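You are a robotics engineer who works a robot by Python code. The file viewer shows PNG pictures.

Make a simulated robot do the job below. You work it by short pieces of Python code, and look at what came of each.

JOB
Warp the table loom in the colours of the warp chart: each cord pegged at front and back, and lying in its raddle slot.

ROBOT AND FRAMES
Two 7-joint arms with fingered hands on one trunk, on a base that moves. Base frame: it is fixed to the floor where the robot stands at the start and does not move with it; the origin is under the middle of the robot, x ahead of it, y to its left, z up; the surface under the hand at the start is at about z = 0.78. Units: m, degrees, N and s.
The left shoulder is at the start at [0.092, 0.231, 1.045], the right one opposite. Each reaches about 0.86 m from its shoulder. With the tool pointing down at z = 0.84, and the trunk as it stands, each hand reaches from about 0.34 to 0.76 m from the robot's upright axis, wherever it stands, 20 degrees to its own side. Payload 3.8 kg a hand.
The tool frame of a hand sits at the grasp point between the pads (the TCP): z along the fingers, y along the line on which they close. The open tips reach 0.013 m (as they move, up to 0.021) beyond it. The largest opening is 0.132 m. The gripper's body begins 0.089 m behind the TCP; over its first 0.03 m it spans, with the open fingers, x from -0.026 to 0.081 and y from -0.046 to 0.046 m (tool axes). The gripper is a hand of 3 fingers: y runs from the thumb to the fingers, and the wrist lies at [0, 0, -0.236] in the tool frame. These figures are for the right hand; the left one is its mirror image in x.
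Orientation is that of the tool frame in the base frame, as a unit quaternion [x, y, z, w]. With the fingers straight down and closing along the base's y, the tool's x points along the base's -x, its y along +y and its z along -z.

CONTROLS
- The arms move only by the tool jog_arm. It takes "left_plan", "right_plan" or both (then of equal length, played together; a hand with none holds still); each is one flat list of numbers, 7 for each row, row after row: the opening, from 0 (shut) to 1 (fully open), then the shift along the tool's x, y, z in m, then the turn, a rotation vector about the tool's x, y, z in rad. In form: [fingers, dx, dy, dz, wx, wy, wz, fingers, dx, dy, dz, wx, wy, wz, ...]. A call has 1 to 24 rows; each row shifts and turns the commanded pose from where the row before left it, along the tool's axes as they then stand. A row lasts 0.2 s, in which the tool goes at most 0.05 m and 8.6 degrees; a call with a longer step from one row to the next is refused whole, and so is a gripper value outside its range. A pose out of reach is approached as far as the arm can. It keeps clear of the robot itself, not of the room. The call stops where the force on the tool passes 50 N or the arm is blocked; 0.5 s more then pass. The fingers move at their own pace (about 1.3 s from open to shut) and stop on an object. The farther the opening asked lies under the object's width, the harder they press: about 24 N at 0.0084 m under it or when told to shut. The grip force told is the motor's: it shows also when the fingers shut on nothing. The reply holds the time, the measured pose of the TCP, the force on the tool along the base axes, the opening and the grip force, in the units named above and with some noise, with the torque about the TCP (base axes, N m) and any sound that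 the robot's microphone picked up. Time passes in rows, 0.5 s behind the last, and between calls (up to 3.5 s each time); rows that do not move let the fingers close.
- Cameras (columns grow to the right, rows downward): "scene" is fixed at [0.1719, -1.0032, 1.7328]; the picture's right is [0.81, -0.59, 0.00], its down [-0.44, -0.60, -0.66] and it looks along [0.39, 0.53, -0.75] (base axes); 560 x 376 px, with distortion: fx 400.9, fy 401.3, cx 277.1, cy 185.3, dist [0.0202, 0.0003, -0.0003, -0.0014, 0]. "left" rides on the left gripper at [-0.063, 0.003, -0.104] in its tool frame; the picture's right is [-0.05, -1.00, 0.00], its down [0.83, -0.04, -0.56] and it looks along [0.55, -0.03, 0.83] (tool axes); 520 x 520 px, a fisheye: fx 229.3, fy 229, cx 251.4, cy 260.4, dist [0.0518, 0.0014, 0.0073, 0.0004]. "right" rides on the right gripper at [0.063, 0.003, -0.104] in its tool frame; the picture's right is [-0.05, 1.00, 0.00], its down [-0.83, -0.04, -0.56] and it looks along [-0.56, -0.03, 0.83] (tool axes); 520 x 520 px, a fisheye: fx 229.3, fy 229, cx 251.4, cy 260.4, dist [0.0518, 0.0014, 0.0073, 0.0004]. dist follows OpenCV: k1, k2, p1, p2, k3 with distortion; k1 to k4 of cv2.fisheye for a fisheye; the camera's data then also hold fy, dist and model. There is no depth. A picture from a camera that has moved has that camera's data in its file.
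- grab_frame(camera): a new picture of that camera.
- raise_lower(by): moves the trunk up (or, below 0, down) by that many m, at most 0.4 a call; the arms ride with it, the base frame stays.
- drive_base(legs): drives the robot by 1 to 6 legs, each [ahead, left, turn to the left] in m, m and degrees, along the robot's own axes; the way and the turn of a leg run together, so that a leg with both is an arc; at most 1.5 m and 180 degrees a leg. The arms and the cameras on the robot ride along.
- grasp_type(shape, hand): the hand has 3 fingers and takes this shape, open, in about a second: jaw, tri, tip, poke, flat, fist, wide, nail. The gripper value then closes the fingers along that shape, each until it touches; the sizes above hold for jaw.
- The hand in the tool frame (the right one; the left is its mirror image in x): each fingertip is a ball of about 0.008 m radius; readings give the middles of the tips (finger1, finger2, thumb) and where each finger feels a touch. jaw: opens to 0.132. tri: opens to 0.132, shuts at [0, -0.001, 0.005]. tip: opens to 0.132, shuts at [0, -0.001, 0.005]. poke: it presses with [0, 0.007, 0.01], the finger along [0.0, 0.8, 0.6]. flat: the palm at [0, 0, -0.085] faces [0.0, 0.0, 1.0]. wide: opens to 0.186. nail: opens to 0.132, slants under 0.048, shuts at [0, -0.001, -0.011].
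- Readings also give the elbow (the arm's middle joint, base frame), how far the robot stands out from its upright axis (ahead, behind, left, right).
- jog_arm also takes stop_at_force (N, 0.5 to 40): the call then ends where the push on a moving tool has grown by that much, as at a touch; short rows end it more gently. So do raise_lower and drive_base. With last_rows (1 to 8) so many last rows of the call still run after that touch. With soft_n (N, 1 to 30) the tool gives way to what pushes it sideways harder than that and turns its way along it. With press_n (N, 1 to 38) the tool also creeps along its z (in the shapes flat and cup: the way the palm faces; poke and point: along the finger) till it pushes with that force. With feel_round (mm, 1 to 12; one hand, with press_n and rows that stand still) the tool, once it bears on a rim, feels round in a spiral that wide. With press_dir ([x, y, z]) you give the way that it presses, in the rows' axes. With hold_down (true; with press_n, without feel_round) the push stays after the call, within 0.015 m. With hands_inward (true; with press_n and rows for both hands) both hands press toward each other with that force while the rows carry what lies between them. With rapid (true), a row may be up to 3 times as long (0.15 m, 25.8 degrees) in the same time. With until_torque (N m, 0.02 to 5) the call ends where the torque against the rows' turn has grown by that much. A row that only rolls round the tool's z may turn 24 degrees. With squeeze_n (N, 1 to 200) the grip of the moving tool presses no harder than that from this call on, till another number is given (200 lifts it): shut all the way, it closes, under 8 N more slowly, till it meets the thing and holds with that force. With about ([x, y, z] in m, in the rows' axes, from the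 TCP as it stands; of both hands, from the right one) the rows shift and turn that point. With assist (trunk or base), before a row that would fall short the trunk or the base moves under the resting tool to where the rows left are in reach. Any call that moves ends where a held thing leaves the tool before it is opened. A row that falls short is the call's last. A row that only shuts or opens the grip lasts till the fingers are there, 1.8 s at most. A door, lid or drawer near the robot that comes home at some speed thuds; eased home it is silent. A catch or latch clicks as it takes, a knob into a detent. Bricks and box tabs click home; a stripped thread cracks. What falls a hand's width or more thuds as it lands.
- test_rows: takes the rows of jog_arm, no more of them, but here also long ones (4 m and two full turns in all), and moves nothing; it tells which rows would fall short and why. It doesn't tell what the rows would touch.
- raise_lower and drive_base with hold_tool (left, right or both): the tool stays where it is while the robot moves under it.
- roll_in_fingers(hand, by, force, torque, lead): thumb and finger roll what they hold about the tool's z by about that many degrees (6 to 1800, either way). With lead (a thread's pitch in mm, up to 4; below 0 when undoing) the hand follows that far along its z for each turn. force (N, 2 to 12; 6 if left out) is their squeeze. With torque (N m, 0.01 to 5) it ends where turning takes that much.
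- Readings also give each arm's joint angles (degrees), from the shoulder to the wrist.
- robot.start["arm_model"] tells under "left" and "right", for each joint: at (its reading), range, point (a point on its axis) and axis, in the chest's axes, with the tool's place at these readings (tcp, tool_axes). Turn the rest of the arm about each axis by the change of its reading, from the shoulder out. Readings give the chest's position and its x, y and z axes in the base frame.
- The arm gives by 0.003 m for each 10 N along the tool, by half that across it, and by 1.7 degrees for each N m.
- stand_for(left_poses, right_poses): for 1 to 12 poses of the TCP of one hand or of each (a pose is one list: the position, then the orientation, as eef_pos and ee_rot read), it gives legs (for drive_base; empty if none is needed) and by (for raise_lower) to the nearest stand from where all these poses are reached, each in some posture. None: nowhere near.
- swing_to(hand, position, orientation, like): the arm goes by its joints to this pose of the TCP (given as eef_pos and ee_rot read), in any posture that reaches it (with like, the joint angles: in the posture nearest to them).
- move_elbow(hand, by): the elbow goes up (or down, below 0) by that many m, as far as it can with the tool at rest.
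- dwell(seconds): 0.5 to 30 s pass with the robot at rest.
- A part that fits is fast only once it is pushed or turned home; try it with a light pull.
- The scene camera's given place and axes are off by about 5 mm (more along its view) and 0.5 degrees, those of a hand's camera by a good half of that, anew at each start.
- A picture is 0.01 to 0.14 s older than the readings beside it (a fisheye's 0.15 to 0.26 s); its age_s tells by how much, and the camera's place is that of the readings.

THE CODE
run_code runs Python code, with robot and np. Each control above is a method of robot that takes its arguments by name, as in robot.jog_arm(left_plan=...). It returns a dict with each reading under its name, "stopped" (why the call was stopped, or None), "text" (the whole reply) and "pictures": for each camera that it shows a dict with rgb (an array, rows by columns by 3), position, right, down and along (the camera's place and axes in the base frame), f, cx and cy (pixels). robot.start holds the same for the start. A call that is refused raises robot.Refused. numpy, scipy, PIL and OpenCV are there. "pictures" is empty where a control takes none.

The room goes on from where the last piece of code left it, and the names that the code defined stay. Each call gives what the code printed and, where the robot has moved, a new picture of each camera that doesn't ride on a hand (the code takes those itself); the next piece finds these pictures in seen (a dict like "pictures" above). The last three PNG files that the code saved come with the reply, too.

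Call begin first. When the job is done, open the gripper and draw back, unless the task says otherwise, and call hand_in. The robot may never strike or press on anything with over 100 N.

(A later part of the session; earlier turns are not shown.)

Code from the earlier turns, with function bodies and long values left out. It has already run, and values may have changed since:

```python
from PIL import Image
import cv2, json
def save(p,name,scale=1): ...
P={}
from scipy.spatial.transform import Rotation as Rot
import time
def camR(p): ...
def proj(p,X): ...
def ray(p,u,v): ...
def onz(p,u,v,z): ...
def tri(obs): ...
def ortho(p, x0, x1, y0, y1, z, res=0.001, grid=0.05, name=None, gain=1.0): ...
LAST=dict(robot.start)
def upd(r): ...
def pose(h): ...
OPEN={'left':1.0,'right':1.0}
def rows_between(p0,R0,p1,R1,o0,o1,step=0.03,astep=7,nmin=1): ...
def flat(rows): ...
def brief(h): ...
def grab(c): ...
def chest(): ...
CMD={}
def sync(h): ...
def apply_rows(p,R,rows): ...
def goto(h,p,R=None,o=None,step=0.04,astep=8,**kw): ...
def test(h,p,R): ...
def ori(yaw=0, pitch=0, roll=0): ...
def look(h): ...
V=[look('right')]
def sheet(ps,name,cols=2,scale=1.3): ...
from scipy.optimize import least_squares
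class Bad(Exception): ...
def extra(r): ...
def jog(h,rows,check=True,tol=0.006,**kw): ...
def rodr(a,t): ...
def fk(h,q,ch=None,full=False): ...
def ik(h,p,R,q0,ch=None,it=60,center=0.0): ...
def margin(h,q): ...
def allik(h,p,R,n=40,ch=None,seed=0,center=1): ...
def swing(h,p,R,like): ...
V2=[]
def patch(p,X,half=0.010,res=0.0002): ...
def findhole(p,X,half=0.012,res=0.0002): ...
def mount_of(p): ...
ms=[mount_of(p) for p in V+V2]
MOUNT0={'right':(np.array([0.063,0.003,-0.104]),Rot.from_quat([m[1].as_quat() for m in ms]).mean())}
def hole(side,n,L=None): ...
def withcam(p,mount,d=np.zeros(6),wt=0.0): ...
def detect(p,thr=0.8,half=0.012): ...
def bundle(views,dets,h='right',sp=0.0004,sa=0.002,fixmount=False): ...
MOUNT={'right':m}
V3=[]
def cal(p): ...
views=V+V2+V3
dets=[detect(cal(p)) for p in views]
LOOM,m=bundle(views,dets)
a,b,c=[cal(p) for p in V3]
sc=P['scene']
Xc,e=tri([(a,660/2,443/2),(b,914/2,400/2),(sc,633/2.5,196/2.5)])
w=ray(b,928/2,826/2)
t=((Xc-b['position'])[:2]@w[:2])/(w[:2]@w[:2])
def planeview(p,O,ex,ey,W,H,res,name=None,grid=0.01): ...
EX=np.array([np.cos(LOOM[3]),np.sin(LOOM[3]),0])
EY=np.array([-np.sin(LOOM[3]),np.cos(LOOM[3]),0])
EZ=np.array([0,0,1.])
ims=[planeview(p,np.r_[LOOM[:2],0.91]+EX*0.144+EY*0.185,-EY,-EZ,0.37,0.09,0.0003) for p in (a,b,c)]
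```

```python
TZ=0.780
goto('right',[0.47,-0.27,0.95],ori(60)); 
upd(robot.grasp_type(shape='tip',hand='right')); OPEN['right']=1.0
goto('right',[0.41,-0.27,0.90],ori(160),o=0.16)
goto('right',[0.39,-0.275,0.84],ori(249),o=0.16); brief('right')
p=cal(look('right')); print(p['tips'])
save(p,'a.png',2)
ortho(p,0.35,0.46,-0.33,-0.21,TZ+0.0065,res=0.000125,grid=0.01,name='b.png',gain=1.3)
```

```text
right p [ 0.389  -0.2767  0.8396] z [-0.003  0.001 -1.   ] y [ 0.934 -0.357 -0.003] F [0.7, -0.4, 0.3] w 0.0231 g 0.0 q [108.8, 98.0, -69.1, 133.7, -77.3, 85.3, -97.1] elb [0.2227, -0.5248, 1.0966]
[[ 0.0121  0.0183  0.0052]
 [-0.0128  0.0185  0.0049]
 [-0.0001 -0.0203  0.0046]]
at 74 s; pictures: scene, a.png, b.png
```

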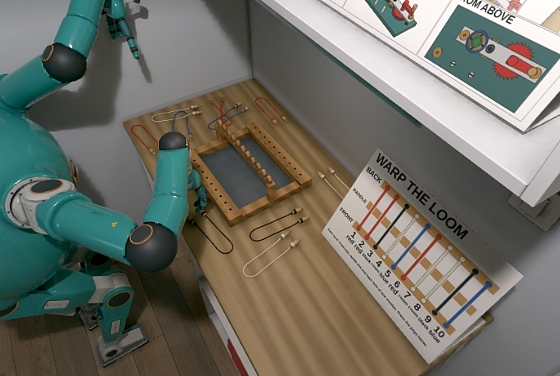

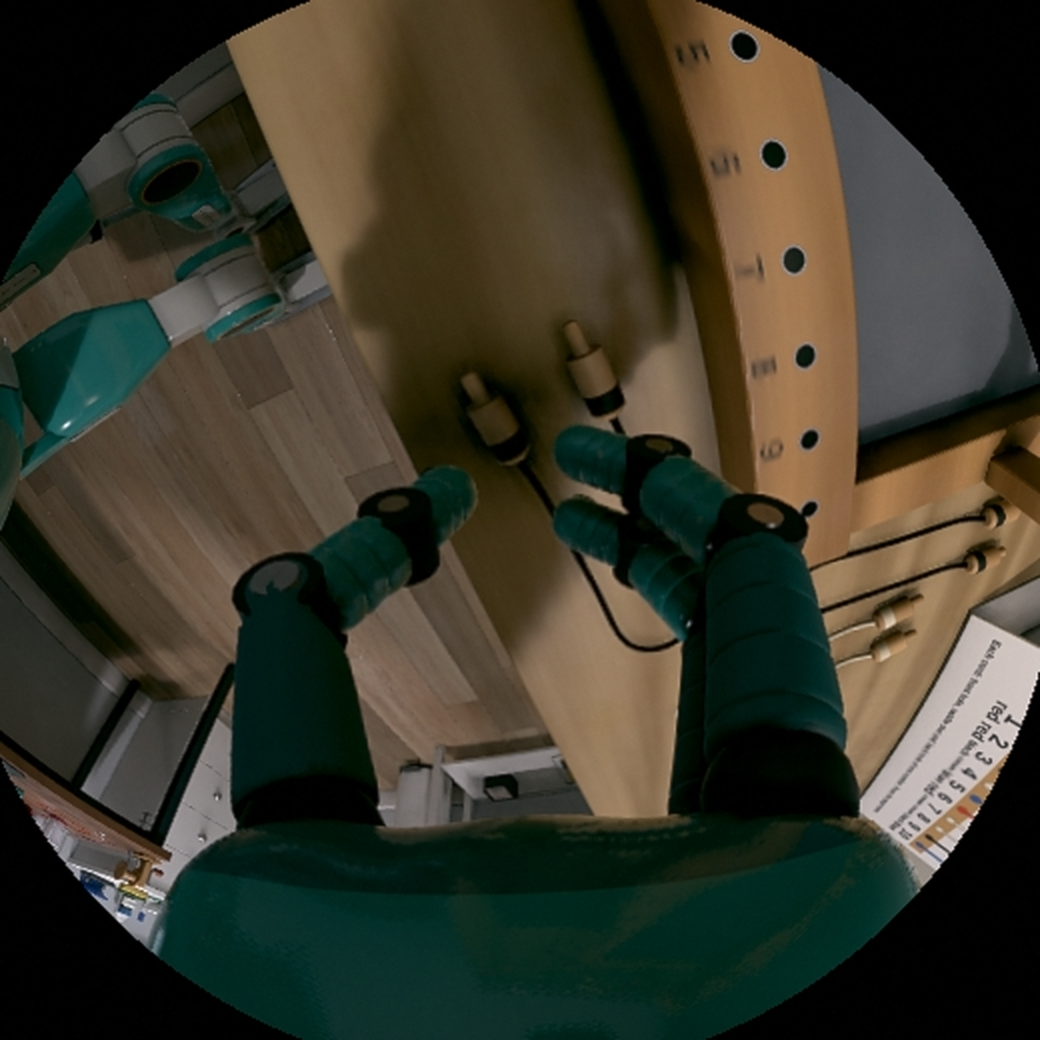

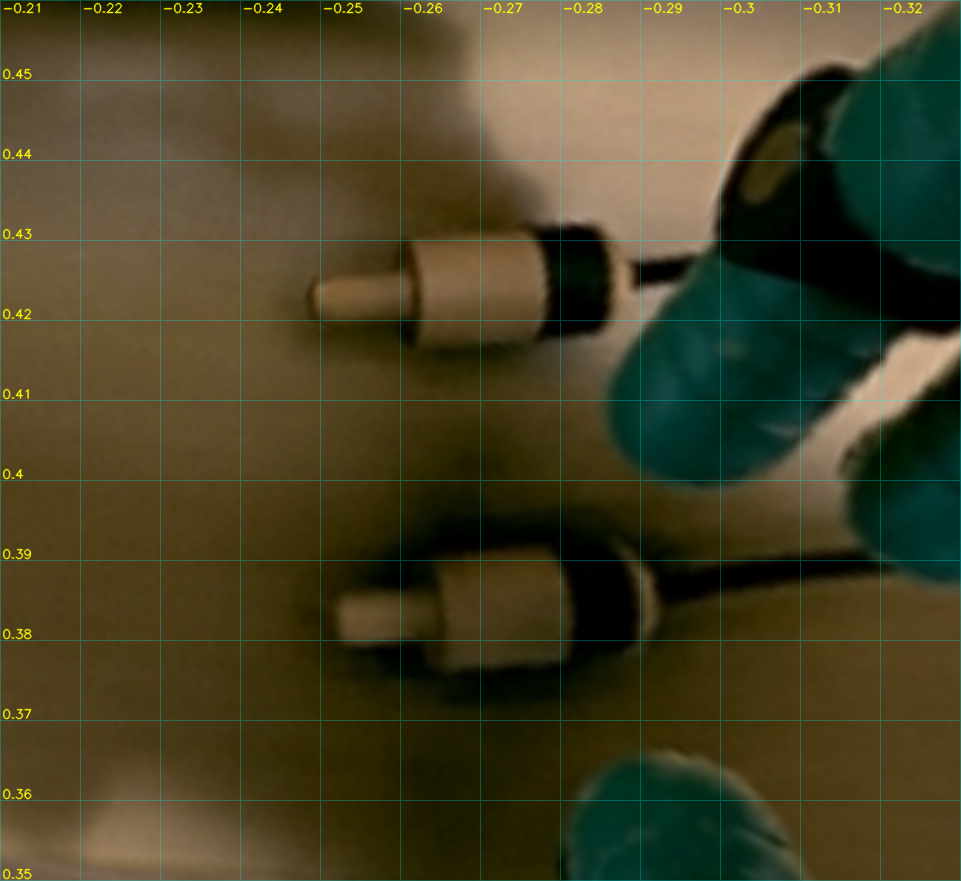

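```python
def u2(deg): return np.array([np.cos(np.radians(deg)),np.sin(np.radians(deg)),0])
def crop(p,c=(260,260),half=90,scale=5,gain=1.3):
    im=p['rgb'][max(0,int(c[1])-half):int(c[1])+half,max(0,int(c[0])-half):int(c[0])+half]
    im=cv2.resize(im,None,fx=scale,fy=scale,interpolation=cv2.INTER_CUBIC)
    return (255*np.clip(im/255.*gain,0,1)**0.8).astype(np.uint8)
def show(h): print({k[len(h)+1:]:v for k,v in LAST.items() if k.startswith(h+'_') and k[len(h)+1:] not in('elbow','ee_rot','joint angles','shape')})
a=u2(94.75); Cp=np.array([0.3827,-0.2523,0])-0.031*a
R=ori(94.75-204+360); T=Cp-R.apply([0.006,-0.0005,0])
goto('right',[T[0],T[1],0.805],R,o=0.165)
p1=cal(look('right'))
r=goto('right',[T[0],T[1],0.788],R,step=0.002,stop_at_force=2.5)
print(r['text'])
p2=cal(look('right'))
sheet([crop(p1),crop(p2)],'a.png',scale=0.75)
```

```text
stopped in row 8 (right hand): the force on the tool changed by as much as was asked; the commanded pose now lies on the row's line, as far along as the tool got
time_s: 77.0
left_eef_pos: [0.4698, 0.1895, 1.1076]
left_ee_rot: [0.001, 1.0, 0.0, 0.001]
left_contact_force: [0.2, -0.2, 0.2]
left_wrist_torque: [-0.03, -0.04, 0.0]
left_width: 0.1322
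left_grip_force: 0.1
left_shape: jaw
left_fingertips: [[-0.0119, 0.0738, 0.0049], [0.012, 0.0742, 0.0051], [0.0006, -0.0748, 0.0043]]
left_joint angles: [166.9, -13.3, 101.0, 88.7, 60.3, 115.6, -137.1]
left_elbow: [0.2748, 0.0144, 1.1988]
right_eef_pos: [0.3839, -0.2895, 0.7939]
right_ee_rot: [0.816, 0.579, -0.001, 0.0]
right_contact_force: [0.5, 0.1, 1.7]
right_wrist_torque: [0.01, -0.05, -0.03]
right_width: 0.0224
right_grip_force: 0.0
right_shape: tip
right_fingertips: [[0.0121, 0.0183, 0.0052], [-0.0111, 0.0188, 0.005], [-0.0001, -0.0203, 0.0046]]
right_touch: [[0.0123, 0.0169, 0.0157], -, -]
right_joint angles: [101.9, 99.6, -71.8, 135.3, -84.2, 78.9, -100.1]
right_elbow: [0.2142, -0.5269, 1.0874]
right joints allow a turn about the tool's z of: [270.0, -70.0]
trunk travel left (down, up): [-0.322, 0.16]
robot x, y, heading: [-0.0018, 0.0005, 0.0]
stands out: [0.557, 0.284, 0.311, 0.603]
chest position: [0.0512, -0.0008, 1.022]
chest axes: [[0.8558, 0.0, -0.5173], [0.0, 1.0, 0.0], [0.5173, 0.0, 0.8558]]
stopped in row 8 (right hand): the force on the tool changed by as much as was asked; the commanded pose now lies on the row's line, as far along as the tool got
at 77 s; pictures: scene, a.png
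```

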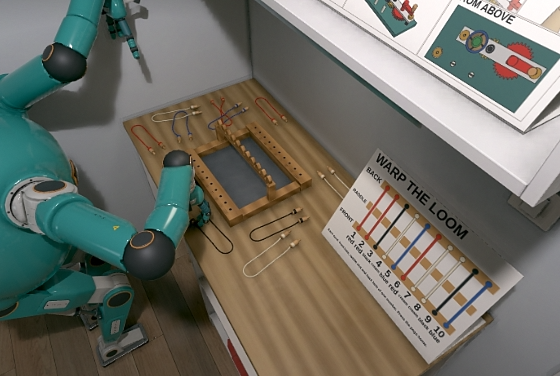

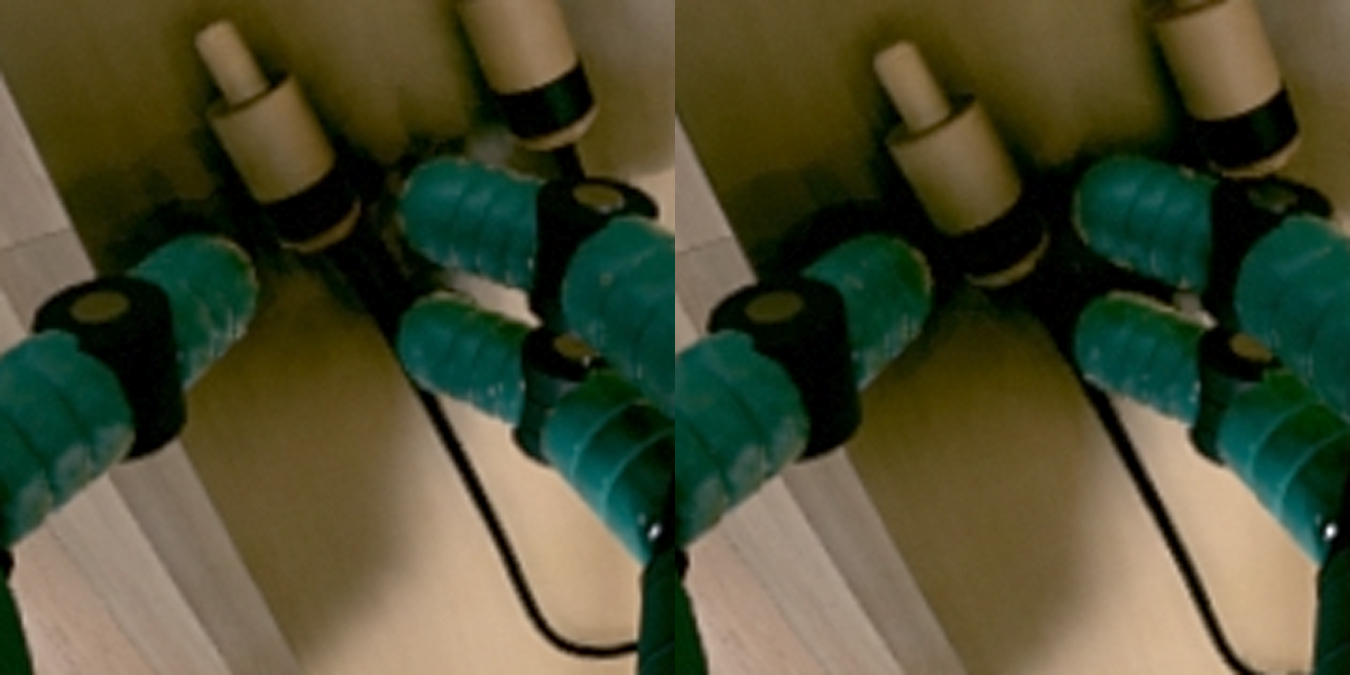

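```python
goto('right',[T[0],T[1],0.7942],R)
r=jog('right',[[0.0,0,0,0,0,0,0]]*3,squeeze_n=5); show('right')
p1=cal(look('right')); show('right')
goto('right',[T[0],T[1],0.845],R,step=0.008); 
p2=cal(look('right')); show('right')
sheet([crop(p1),crop(p2)],'a.png',scale=0.75)
s=grab('scene'); Image.fromarray(crop(s,proj(s,pose('right')[0]),60,8)).save('b.png')
```

```text
{'eef_pos': [0.3831, -0.2881, 0.7939], 'contact_force': [-0.4, -0.1, 0.1], 'wrist_torque': [-0.03, -0.01, -0.01], 'width': 0.0047, 'grip_force': 5.1, 'fingertips': [[0.0122, 0.0114, 0.0057], [-0.0116, 0.0022, 0.005], [0.0, -0.0156, 0.004]], 'mean force': [-0.02, -0.08, 0.68], 'touch': [[0.0083, 0.0057, 0.0055], None, [0.0023, -0.007, 0.006]]}
{'eef_pos': [0.383, -0.2881, 0.7941], 'contact_force': [0.4, -0.1, 0.3], 'wrist_torque': [0.02, 0.0, 0.01], 'width': 0.0044, 'grip_force': 4.9, 'fingertips': [[0.0117, 0.0114, 0.0054], [-0.012, 0.0003, 0.0027], [0.0006, -0.0122, 0.0036]], 'mean force': [-0.05, 0.02, 1.24], 'touch': [[0.009, 0.0066, 0.0096], None, [0.0031, -0.0061, 0.0055]]}
{'eef_pos': [0.3826, -0.2896, 0.8444], 'contact_force': [0.3, 0.5, 0.0], 'wrist_torque': [-0.01, 0.0, -0.01], 'width': 0.0044, 'grip_force': 5.1, 'fingertips': [[0.0117, 0.0114, 0.0054], [-0.012, 0.0003, 0.0027], [0.0006, -0.0122, 0.0036]], 'mean force': [0.47, -0.07, -0.14], 'touch': [[0.0086, 0.0066, 0.0072], None, [0.0032, -0.0064, 0.0058]]}
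at 83 s; pictures: scene, a.png, b.png
```

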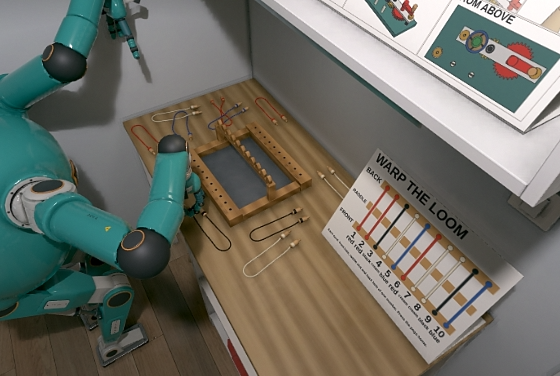

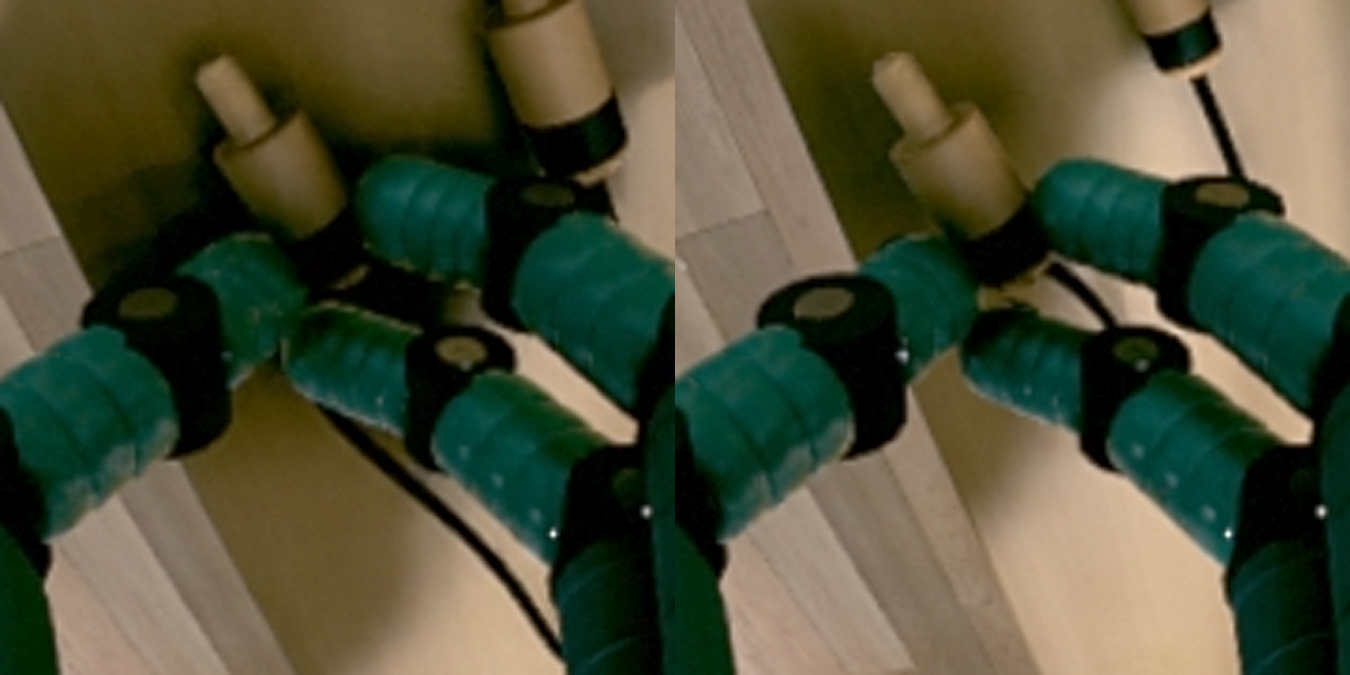

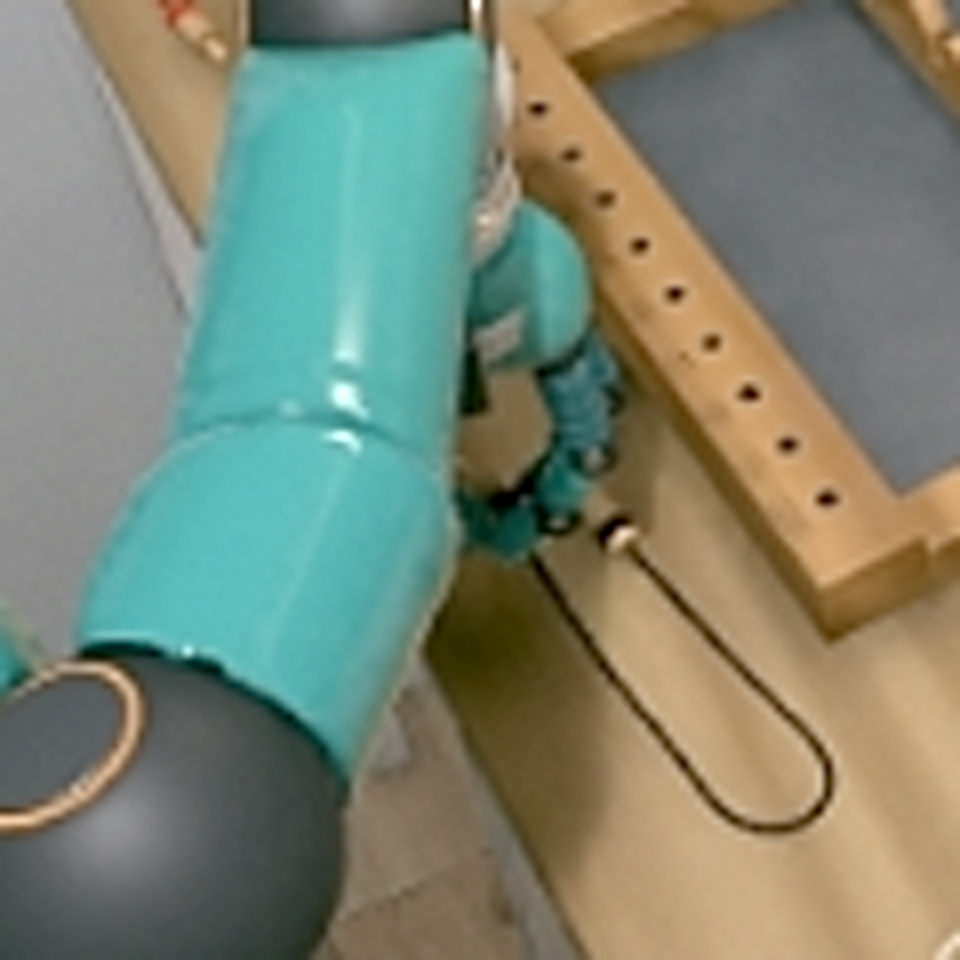

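```python
goto('right',[T[0],T[1],0.822],R,step=0.008)
ims=[]
for sq in (2,1):
    r=jog('right',[[0.0,0,0,0,0,0,0]]*8,squeeze_n=sq); 
    p=cal(look('right')); show('right'); ims.append(crop(p))
sheet(ims,'a.png',scale=0.75)
```

```text
{'eef_pos': [0.3841, -0.2887, 0.8229], 'contact_force': [0.7, 0.4, -0.1], 'wrist_torque': [-0.03, 0.01, 0.0], 'width': 0.0045, 'grip_force': 1.7, 'fingertips': [[0.0117, 0.0114, 0.0054], [-0.0117, 0.0015, 0.0038], [-0.0009, -0.013, 0.0042]], 'mean force': [-0.06, -0.33, 0.18], 'touch': [[0.0097, 0.0073, 0.0072], None, [0.0028, -0.0065, 0.0066]]}
{'eef_pos': [0.3841, -0.2887, 0.8229], 'contact_force': [0.3, 0.3, -0.2], 'wrist_torque': [-0.02, 0.0, -0.01], 'width': 0.0029, 'grip_force': 1.1, 'fingertips': [[0.0119, 0.0137, 0.0059], [-0.0117, 0.002, 0.0052], [-0.0009, -0.013, 0.0042]], 'mean force': [0.19, -0.14, 0.27], 'touch': [[0.0093, 0.0076, 0.0074], None, [0.0027, -0.0059, 0.007]]}
at 88 s; pictures: scene, a.png
```

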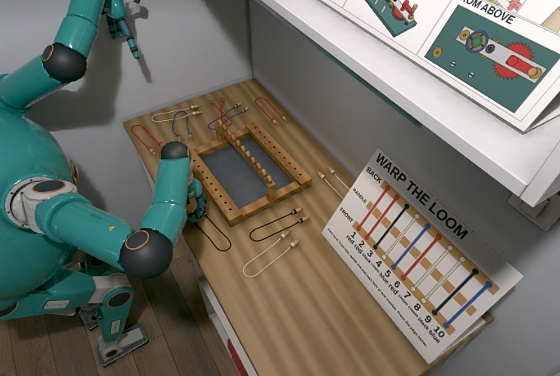

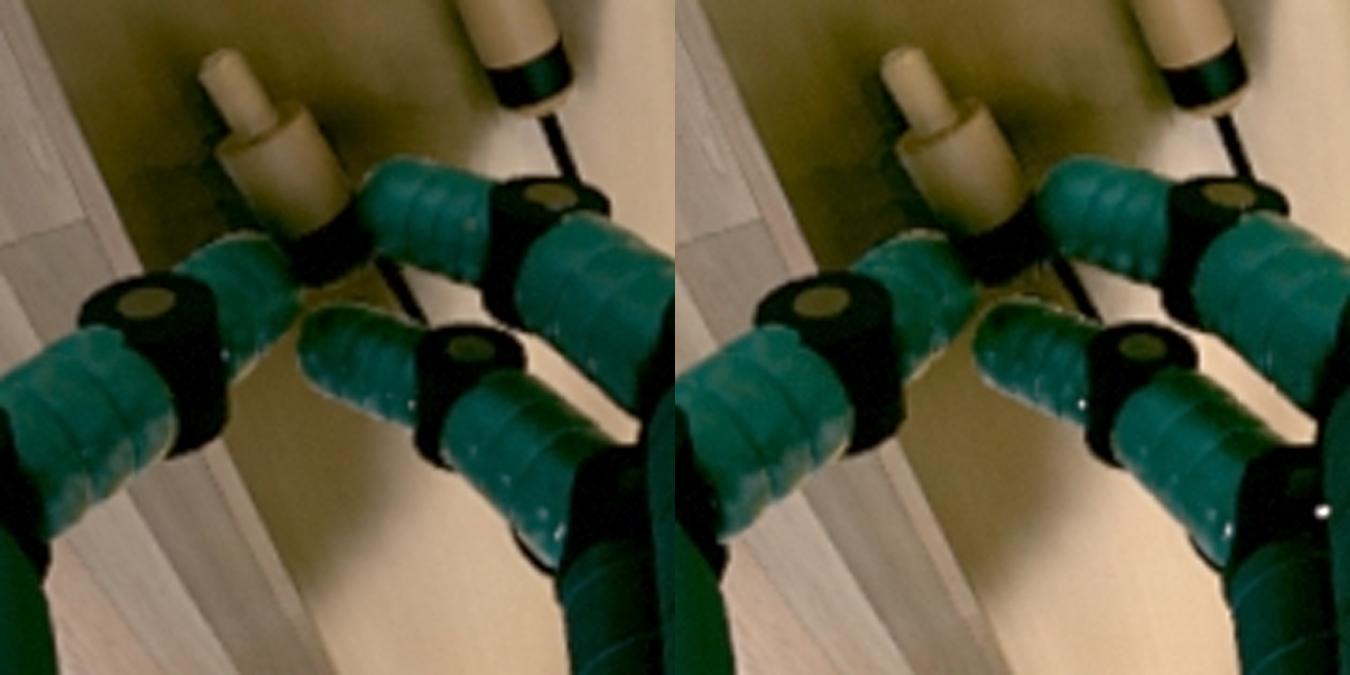

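```python
r=jog('right',[[0.0,0,0,0,0,0,0]]*2,squeeze_n=5)
def L2B(u,v,z): return np.r_[LOOM[:2],0]+u*EX+v*EY+z*EZ
def B2L(X): d=np.asarray(X)-np.r_[LOOM[:2],0]; return np.array([d@EX,d@EY,d[2]])
ims=[]
for z in (0.82,0.81,0.783):
    ims.append(np.hstack([planeview(cal(p),L2B(0.15,-0.10,z),-EY,-EX,0.10,0.19,0.0004) for p in (V[0],V2[0],V2[1],V3[1],V3[2])]))
Image.fromarray(np.vstack(ims)).save('a.png')
```

```text
at 89 s; pictures: scene, a.png
```

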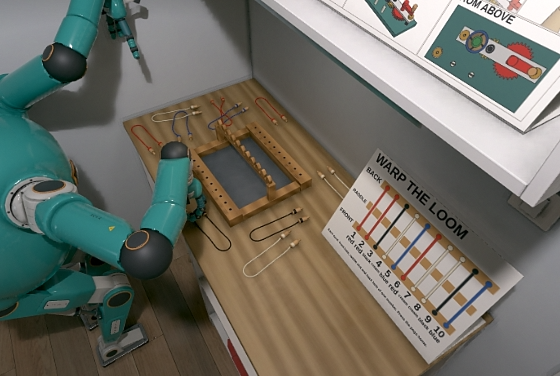

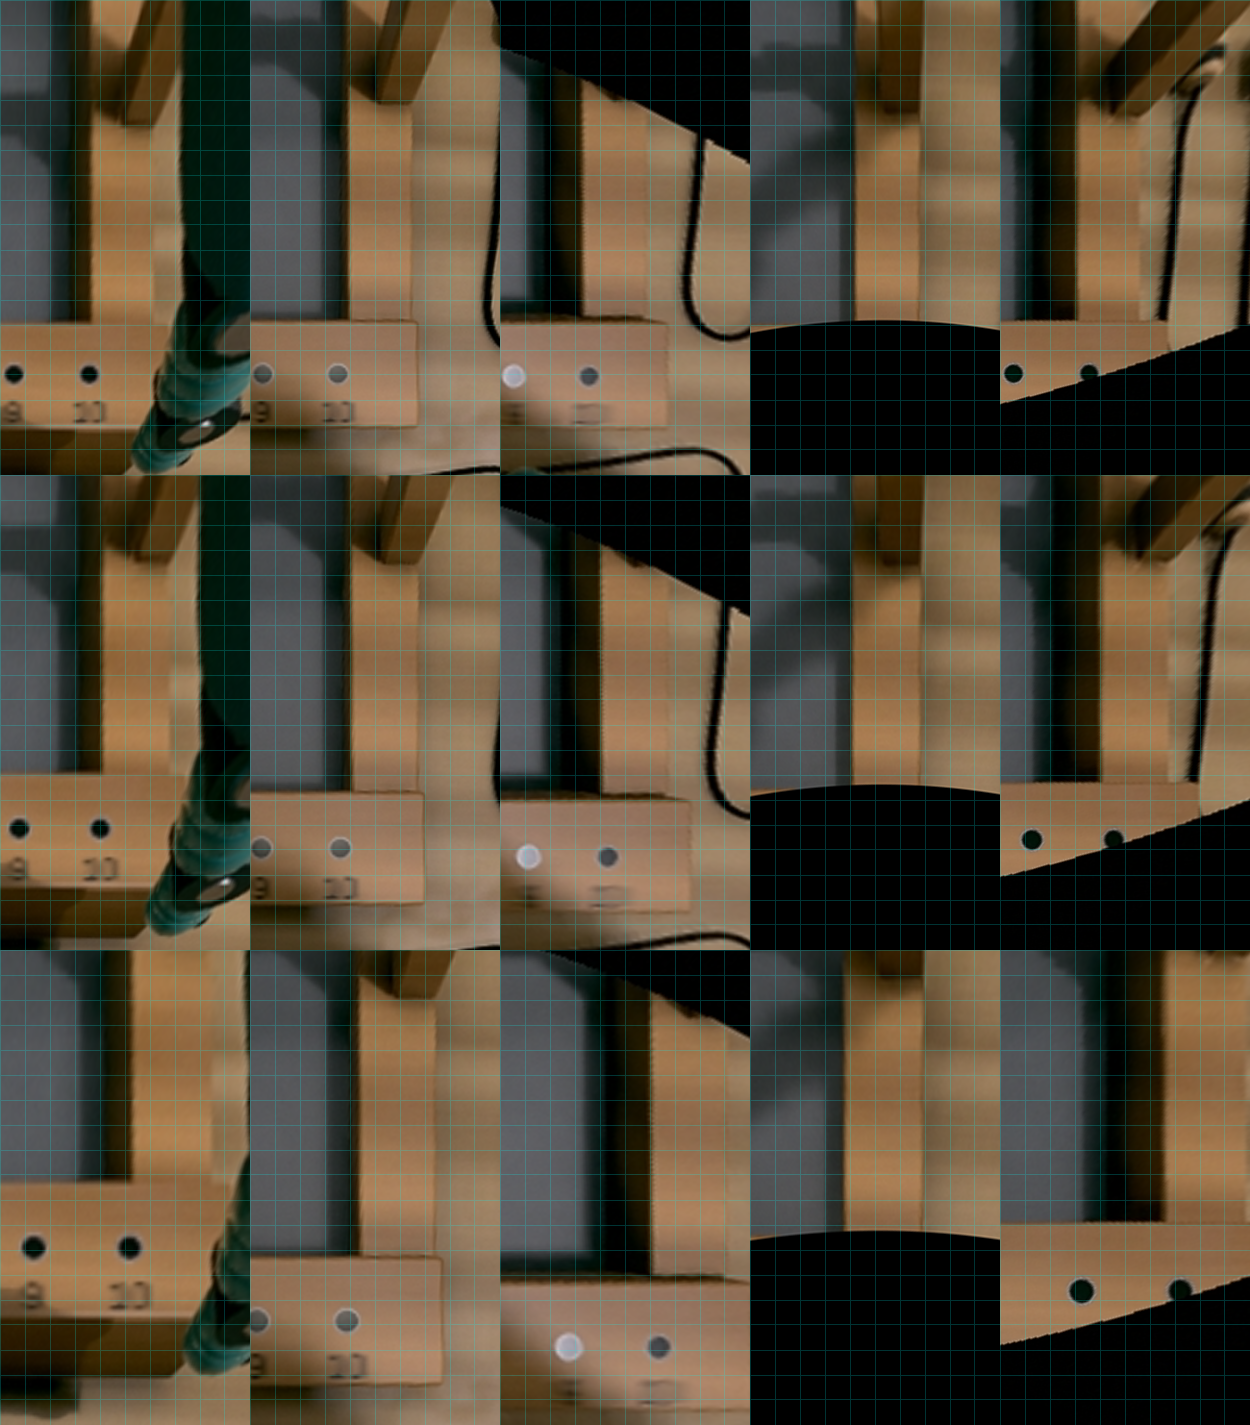

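```python
from scipy.optimize import minimize
from scipy.ndimage import map_coordinates, gaussian_filter
def unit(v): return np.asarray(v,float)/np.linalg.norm(v)
PG=dict(rp=0.003,rb=0.007,s1=0.012,s2=0.028,s3=0.036,s4=0.040)
def toolcam(p):
    m=MOUNT[p['hand']]; q=dict(p); q['position']=m[0].copy(); q['right'],q['down'],q['along']=m[1].as_matrix().T; return q
def peg_pts(cam,tip,a,PG=PG):
    # returns 3D contour points, 3D tangents, part ids ; a points to the tip
    rp,rb,s1,s2,s3=[PG[k] for k in('rp','rb','s1','s2','s3')]
    v=cam-(tip-0.02*a); d=np.linalg.norm(v-(v@a)*a); e1=unit(v-(v@a)*a); e2=np.cross(a,e1)
    Pn=[];Tn=[];I=[]
    def line(r,sa,sb,n,i):
        c=r/d; s_=np.sqrt(1-c*c)
        for sg in(1,-1):
            for s in np.linspace(sa,sb,n): Pn.append(tip-s*a+r*(c*e1+sg*s_*e2)); Tn.append(a); I.append(i)
    def arc(r,s,t0,t1,n,i):
        for t in np.radians(np.linspace(t0,t1,n)):
            Pn.append(tip-s*a+r*(np.cos(t)*e1+np.sin(t)*e2)); Tn.append(-np.sin(t)*e1+np.cos(t)*e2); I.append(i)
    line(rp,0.0015,s1-0.0005,8,0); line(rb,s1+0.001,s2-0.001,12,1); line(rb+0.0002,s2+0.001,s3-0.001,6,2)
    arc(rb,s1,-75,75,14,3); arc(rb+0.0002,s2,-75,75,14,4); arc(rb+0.0002,s3,-75,75,14,5)
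    if (cam-tip)@a>0: arc(rp-0.0004,0.0,110,250,7,6)
    else: arc(rp-0.0004,0.0,-70,70,7,6)
    return np.array(Pn),np.array(Tn),np.array(I)
def peg_vis(cam,tip,a,X,I,occ=()):
    ok=np.ones(len(X),bool)
    W=cam-X; W/=np.linalg.norm(W,axis=1)[:,None]
    for t in np.linspace(0.001,0.04,30):
        Y=X+t*W; s=-(Y-tip)@a; r=np.linalg.norm(Y-tip+s[:,None]*a,axis=1)
        ok&=~(((I==0)|(I==6))&(s>PG['s1']-0.0003)&(s<PG['s3'])&(r<PG['rb']+0.0003))
    for c,rad in occ:
        t=((c-X)*W).sum(1); dd=np.linalg.norm(X+t[:,None]*W-c,axis=1)
        ok&=~((t>-0.002)&(dd<rad))
    return ok
def finger_occ(tips):
    o=[]
    for t,sg in zip(tips,(1,1,-1)):
        for k in np.linspace(0,0.045,10): o.append((t+k*np.array([0,sg*0.62,-0.78]),0.0078+0.06*k))
    return o
def gradimgs(p,sig):
    f=np.sqrt(p['rgb'].astype(np.float32)+2)
    return [gaussian_filter(f,(sig,sig,0),order=(0,1,0)),gaussian_filter(f,(sig,sig,0),order=(1,0,0))]
def bil(im,uv):
    return cv2.remap(im,uv[None,:,0].astype(np.float32),uv[None,:,1].astype(np.float32),cv2.INTER_LINEAR)[0]
def edge_score(p,G,X,Tn):
    uv=proj(p,X); t=proj(p,X+1e-4*Tn)-uv; t/=np.linalg.norm(t,axis=1)[:,None]+1e-12
    g=bil(G[0],uv)*(-t[:,1:2])+bil(G[1],uv)*t[:,0:1]
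    return np.sqrt(np.linalg.norm(g,axis=1)+0.02)
def fit_peg(ps,par2pose,x0,scale,prior=None,occs=None,starts=6,seed=0):
    rs=np.random.RandomState(seed); x0=np.array(x0,float); scale=np.array(scale,float)
    occs=occs or [()]*len(ps)
    Gs={s:[gradimgs(p,s) for p in ps] for s in (1.8,0.8)}
    def run(x,sig,stp):
        tip,a=par2pose(x); oks=[]
        for p,oc in zip(ps,occs):
            X,Tn,I=peg_pts(p['position'],tip,a); oks.append(peg_vis(p['position'],tip,a,X,I,oc))
        def f(y):
            tip,a=par2pose(x+y*scale); tot=0;n=0
            for p,G,ok in zip(ps,Gs[sig],oks):
                X,Tn,I=peg_pts(p['position'],tip,a); tot+=edge_score(p,G,X[ok],Tn[ok]).sum(); n+=ok.sum()
            return -tot/max(n,1)+(prior(x+y*scale) if prior else 0)
        s=minimize(f,np.zeros(len(x)),method='Nelder-Mead',options=dict(initial_simplex=np.vstack([np.zeros(len(x)),stp*np.eye(len(x))]),xatol=0.02,fatol=1e-4,maxfev=250))
        return x+s.x*scale,s.fun
    res=sorted([run(x0+(i>0)*rs.randn(len(x0))*scale,1.8,0.8) for i in range(starts)],key=lambda r:r[1])
    res=sorted([run(r[0],0.8,0.3) for r in res[:3]],key=lambda r:r[1])
    return res[0][0],-res[0][1]
def overlay(p,tip,a,occ=(),half=55,scale=6,extra_pts=(),gain=None):
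    c=proj(p,tip-0.02*a); c=np.clip(np.round(c),half,519-half).astype(int)
    sub=p['rgb'][c[1]-half:c[1]+half,c[0]-half:c[0]+half]
    im=np.ascontiguousarray(crop(p,c,half,scale,gain or 235/np.percentile(sub,99.5)))
    X,Tn,I=peg_pts(p['position'],tip,a); ok=peg_vis(p['position'],tip,a,X,I,occ)
    def dot(x,col,r=1):
        u=(proj(p,x)-c+half+0.5)*scale-0.5; cv2.circle(im,(int(round(u[0])),int(round(u[1]))),r,col,-1)
    for x,o in zip(X,ok): dot(x,(0,255,0) if o else (255,0,255))
    for x in extra_pts: dot(x,(255,255,0),3)
    return im
def lying(x): return np.array([x[0],x[1],TZ+0.007])+0.02*u2(x[2]),u2(x[2])
TZ=0.7805
t0=time.time()
pv=cal(V[0]); ims=[]
for g in ([0.386,-0.27,95],[0.426,-0.267,95]):
    x,sc_=fit_peg([pv],lying,g,[0.002,0.002,4]); print(x,sc_); ims.append(overlay(pv,*lying(x),half=37,scale=12))
def held(x):
    a=np.array([np.cos(np.radians(x[4]))*np.cos(np.radians(x[3])),np.cos(np.radians(x[4]))*np.sin(np.radians(x[3])),np.sin(np.radians(x[4]))])
    return np.array(x[:3])+0.031*a,a
q=toolcam(p); oc=finger_occ(p['tips'])
x,sc_=fit_peg([q],held,[0.006,0,0.006,-27,0],[0.001,0.001,0.0005,4,4],occs=[oc],prior=lambda x:0.01*((x[2]-0.006)/0.001)**2); print(x,sc_)
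ims.append(overlay(q,*held(x),oc,half=55,scale=8,extra_pts=p['tips']))
sheet(ims,'a.png',cols=3,scale=0.55); print(time.time()-t0)
```

```text
[ 0.3845 -0.2703 94.7947] 1.3405558907926725
[  0.4226  -0.2672 100.4889] 1.1060089443488241
[  0.0075   0.0004   0.0063 -27.5479  10.7021] 1.11396152236237
5.081305980682373
at 89 s; pictures: a.png
```

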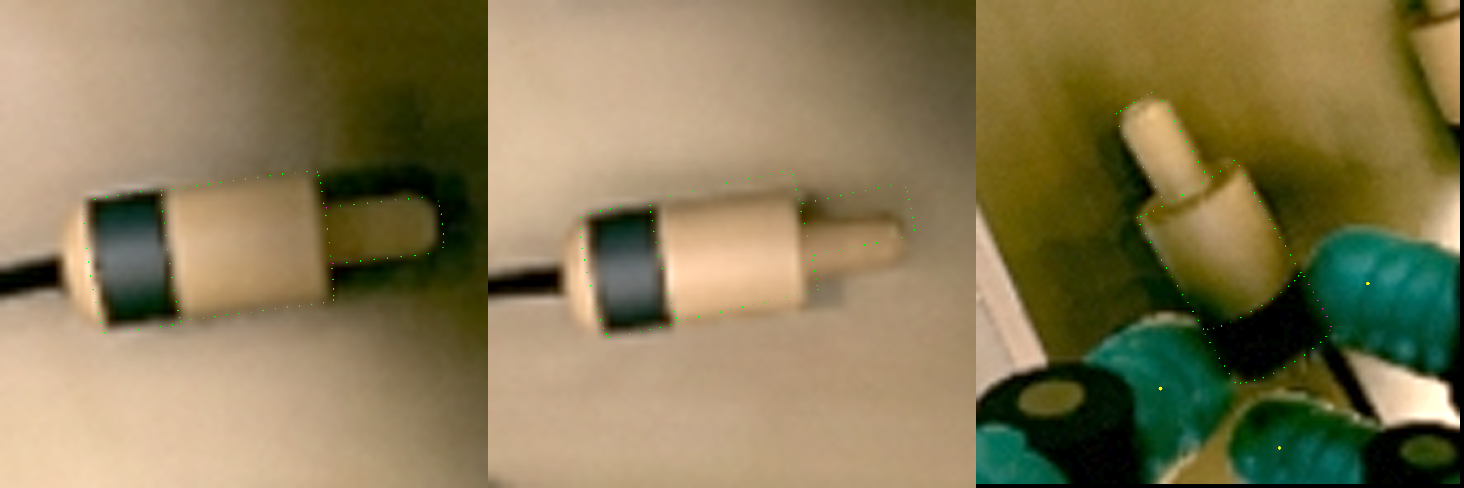

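```python
vs=[cal(v) for v in (V[0],V[1],V[4],V2[0],V2[1])]
Gs=[gradimgs(v,0.8) for v in vs]
def fdim(y,poses):
    PG.update(rp=y[0]*1e-3,rb=y[1]*1e-3,s1=y[2]*1e-3,s2=y[3]*1e-3,s3=y[4]*1e-3)
    tot=0;n=0
    for (i,x) in poses:
        tip,a=lying(x); tip=tip+a*(y[3]-28)*1e-3
        X,Tn,I=peg_pts(vs[i]['position'],tip,a); ok=peg_vis(vs[i]['position'],tip,a,X,I)
        tot+=edge_score(vs[i],Gs[i],X[ok],Tn[ok]).sum(); n+=ok.sum()
    return -tot/n
y=np.array([2.9,6.7,11.8,27.2,34.7]); PG.update(rp=y[0]*1e-3,rb=y[1]*1e-3,s1=y[2]*1e-3,s2=y[3]*1e-3,s3=y[4]*1e-3)
for it in range(2):
    poses=[]
    for i in range(len(vs)):
        for g in ([0.3845,-0.2712,94.7],[0.4235,-0.268,94.7]):
            x,sc_=fit_peg([vs[i]],lying,g,[0.001,0.001,1.5],starts=3); 
            if it: print(i,x,round(sc_,2))
            x=x.copy(); x[:2]-=u2(x[2])[:2]*(y[3]-28)*1e-3
            poses.append((i,x))
    s=minimize(fdim,y,args=(poses,),method='Nelder-Mead',options=dict(initial_simplex=np.vstack([y,y+0.3*np.eye(5)]),xatol=0.02,fatol=1e-4,maxfev=150)); y=s.x; fdim(y,poses); print(y,s.fun)
```

```text
[ 2.6438  6.4002 11.4078 26.6058 33.9197] -1.4359556926308559
0 [ 0.3844 -0.2717 94.6818] 1.49
0 [ 0.4245 -0.2688 93.0004] 1.33
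1 [ 0.3847 -0.2716 94.9578] 1.67
1 [ 0.4243 -0.2686 93.77  ] 1.54
2 [ 0.3843 -0.2707 94.8215] 1.54
2 [ 0.4242 -0.2677 94.6703] 1.31
3 [ 0.3849 -0.2717 95.8214] 1.46
3 [ 0.4249 -0.2683 94.8641] 1.33
4 [ 0.3839 -0.2717 95.9365] 1.44
4 [ 0.4239 -0.2683 95.245 ] 1.3
[ 2.6401  6.4005 11.4091 26.6056 33.9193] -1.4426719162506687
at 89 s; pictures: none, as the robot has not moved
```

```python
PG['s4']=0.0375
SP=0.0295
def held(x):
    a=np.array([np.cos(np.radians(x[4]))*np.cos(np.radians(x[3])),np.cos(np.radians(x[4]))*np.sin(np.radians(x[3])),np.sin(np.radians(x[4]))])
    return np.array(x[:3])+SP*a,a
def overlay(p,tip,a,occ=(),half=55,scale=6,extra_pts=(),gain=None,center=None):
    c=proj(p,tip-0.02*a if center is None else center); c=np.clip(np.round(c),half,519-half).astype(int)
    sub=p['rgb'][c[1]-half:c[1]+half,c[0]-half:c[0]+half]
    im=np.ascontiguousarray(crop(p,c,half,scale,gain or 235/np.percentile(sub,99.5)))
    X,Tn,I=peg_pts(p['position'],tip,a); ok=peg_vis(p['position'],tip,a,X,I,occ)
    def dot(x,col,r=1):
        u=(proj(p,x)-c+half+0.5)*scale-0.5; cv2.circle(im,(int(round(u[0])),int(round(u[1]))),r,col,-1)
    for x,o in zip(X,ok): dot(x,(0,255,0) if o else (255,0,255))
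    for x in extra_pts: dot(x,(255,255,0),2)
    return im
x,sc_=fit_peg([q],held,[0.006,0,0.006,-27,0],[0.001,0.001,0.0005,4,4],occs=[oc],prior=lambda x:0.01*((x[2]-0.006)/0.001)**2); print(x,sc_)
CT=np.array([0.006,-0.0003,0.005]); AT=unit([np.cos(np.radians(-26)),np.sin(np.radians(-26)),0]); NT=np.cross([0,0,1],AT)
LYAW=np.degrees(LOOM[3])
def pinch_R(adeg,lean):
    # pin's heading adeg, hand leaning over the pin's side by lean (pin dips by lean)
    R0=ori(adeg-206)
    return R0*Rot.from_rotvec(-NT*np.radians(lean))
Rt=pinch_R(270+LYAW,60); print(Rt.apply(AT),Rt.apply([0,0,1]))
def tcp_for(C,R): return np.array(C)-R.apply(CT)
qq=np.array(LAST['right_joint angles'])
for C,R_ in [(L2B(0.06,-0.11,0.87),pinch_R(270+LYAW,0)),(L2B(0.06,-0.11,0.835),pinch_R(270+LYAW,30)),(L2B(0.06,-0.138,0.835),Rt)]:
    qq,e=ik('right',tcp_for(C,R_),R_,[111,82,-62,112,-77,98,70],center=1); print(qq.round(),e,fk('right',qq,full=True)[2][[3,5]])
```

```text
[  0.0085  -0.0006   0.0057 -23.9258  -1.1588] 1.1110326998967168
[-0.0244 -0.4994 -0.866 ] [ 0.0422  0.865  -0.5   ]
[122.  82. -82.  95. -77.  90.  69.] 8.789809882146233e-05 [[ 0.3019 -0.4753  1.1026]
 [ 0.5491 -0.3073  1.1113]]
[ 91.  89. -57.  88. -58.  77.  48.] 5.219587413716198e-05 [[ 0.2575 -0.517   1.0451]
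 [ 0.5432 -0.4286  1.0468]]
[ 75.  87. -50.  70. -26.  81.  20.] 9.683287121696346e-05 [[ 0.2426 -0.5262  1.0066]
 [ 0.5373 -0.5467  0.9605]]
at 89 s; pictures: none, as the robot has not moved
```

```python
goto('right',[T[0],T[1],0.7945],R,step=0.008)
jog('right',[[0.165,0,0,0,0,0,0]]*3)
p=cal(look('right'))
x,sc_=fit_peg([p],lying,[0.3843,-0.2717,95],[0.001,0.001,3],occs=[[(p['tcp'][0]+p['tcp'][1].apply(c),r_) for c,r_ in finger_occ(p['tips'])]]); print(x,sc_)
tip,a=lying(x); im0=overlay(p,tip,a)
SP=0.0285
# work relative to the TCP reading of this picture
R=pinch_R(x[2],0); T=tcp_for(tip-SP*a,R)+(CMD['right'][0]-p['tcp'][0])
goto('right',[T[0],T[1],0.7947],R)
jog('right',[[0.0,0,0,0,0,0,0]]*6,squeeze_n=4)
goto('right',[T[0],T[1],0.86],R,step=0.012)
p=look('right'); show('right')
q=toolcam(p); oc=finger_occ(p['tips'])
x,sc_=fit_peg([q],held,[0.006,0,0.006,-26,0],[0.001,0.001,0.0005,3,3],occs=[oc],prior=lambda x:0.01*((x[2]-0.006)/0.001)**2); print(x,sc_)
sheet([im0,overlay(q,*held(x),oc,extra_pts=p['tips'])],'a.png',scale=1)
```

```text
[ 0.3839 -0.2721 96.0596] 1.2014566321267781
{'eef_pos': [0.383, -0.2862, 0.861], 'contact_force': [-0.3, 0.8, -0.3], 'wrist_torque': [-0.02, 0.02, -0.03], 'width': 0.0035, 'grip_force': 4.3, 'fingertips': [[0.0129, 0.0144, 0.0065], [-0.0117, 0.0069, 0.0036], [0.0, -0.0097, 0.004]], 'mean force': [0.18, -0.21, 0.3], 'touch': [[0.009, 0.0101, 0.0067], None, [0.0021, -0.0033, 0.0061]]}
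[  0.0066   0.0023   0.0063 -26.5038   0.6932] 1.0265636168458712
at 97 s; pictures: scene, a.png
```

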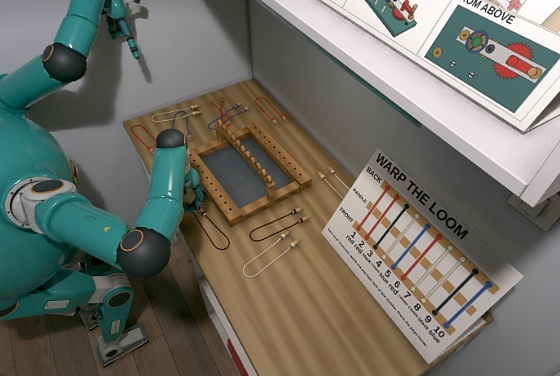

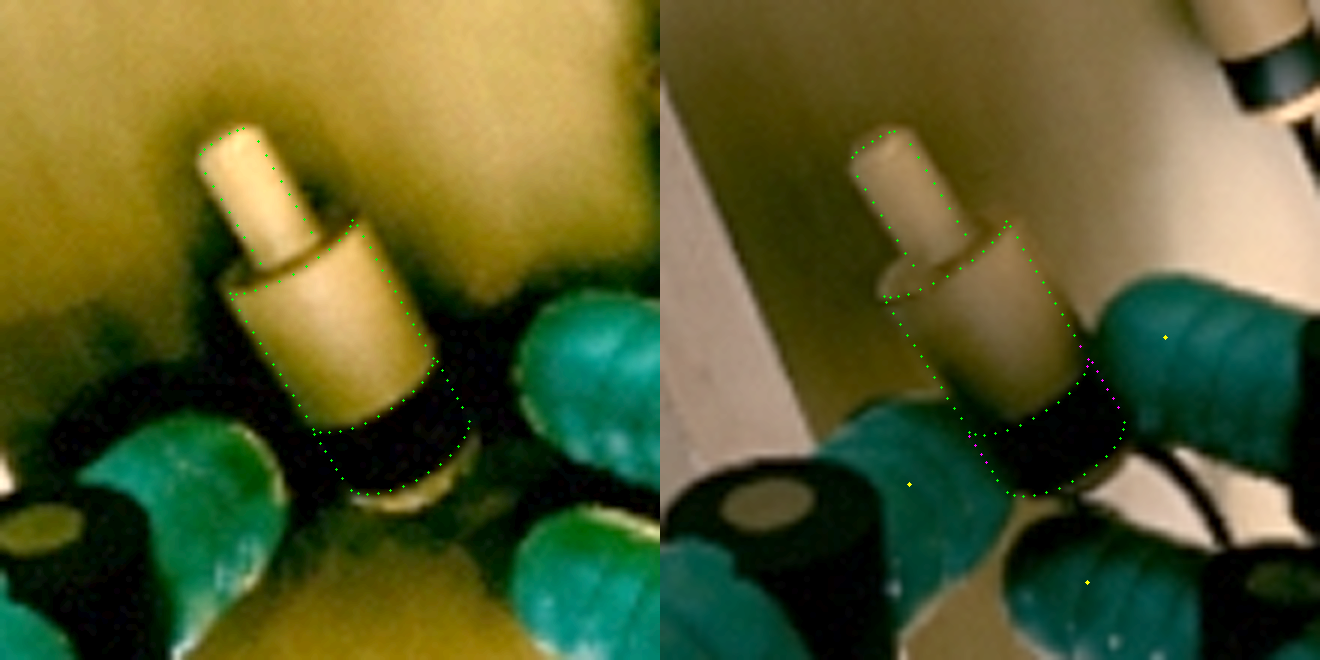

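```python
CT=np.array([0.0063,0.0025,0.006])
def path(h,poses,o=None,step=0.03,astep=8,**kw):
    p0,R0=CMD[h]; rows=[]
    if o is None: o=OPEN[h]
    for p1,R1 in poses:
        rows+=rows_between(p0,R0,np.array(p1,float),R1,o,o,step,astep); p0,R0=np.array(p1,float),R1
    return jog(h,rows,**kw)
A0=270+LYAW
path('right',[([0.46,-0.28,0.885],ori(160)),(tcp_for(L2B(0.06,-0.10,0.875),pinch_R(A0,0)),pinch_R(A0,0))])
path('right',[(tcp_for(L2B(0.06,-0.105,0.875-0.04*l/60),pinch_R(A0,l)),pinch_R(A0,l)) for l in np.arange(7.5,61,7.5)])
brief('right')
p=look('right'); show('right'); save(p,'a.png',1.7)
s=grab('scene'); Image.fromarray(crop(s,proj(s,pose('right')[0]),60,7)).save('b.png')
```

```text
right p [ 0.5507 -0.3113  0.8421] z [ 0.04   0.869 -0.492] y [-0.888  0.257  0.381] F [-0.3, -0.1, -0.1] w 0.0034 g 3.8 q [84.0, 88.4, -64.8, 74.2, -20.5, 75.2, 18.3] elb [0.2486, -0.5215, 1.03]
{'eef_pos': [0.5511, -0.3112, 0.8418], 'contact_force': [0.3, 0.9, 1.1], 'wrist_torque': [0.0, -0.02, -0.01], 'width': 0.0031, 'grip_force': 0.0, 'fingertips': [[0.0118, 0.0086, 0.0042], [-0.0117, 0.0069, 0.0036], [0.0, -0.0062, 0.0033]], 'mean force': [-0.38, -0.05, -0.25], 'touch': [[0.0095, 0.0096, 0.0078], None, [0.0025, -0.0032, 0.0056]]}
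at 106 s; pictures: scene, a.png, b.png
```

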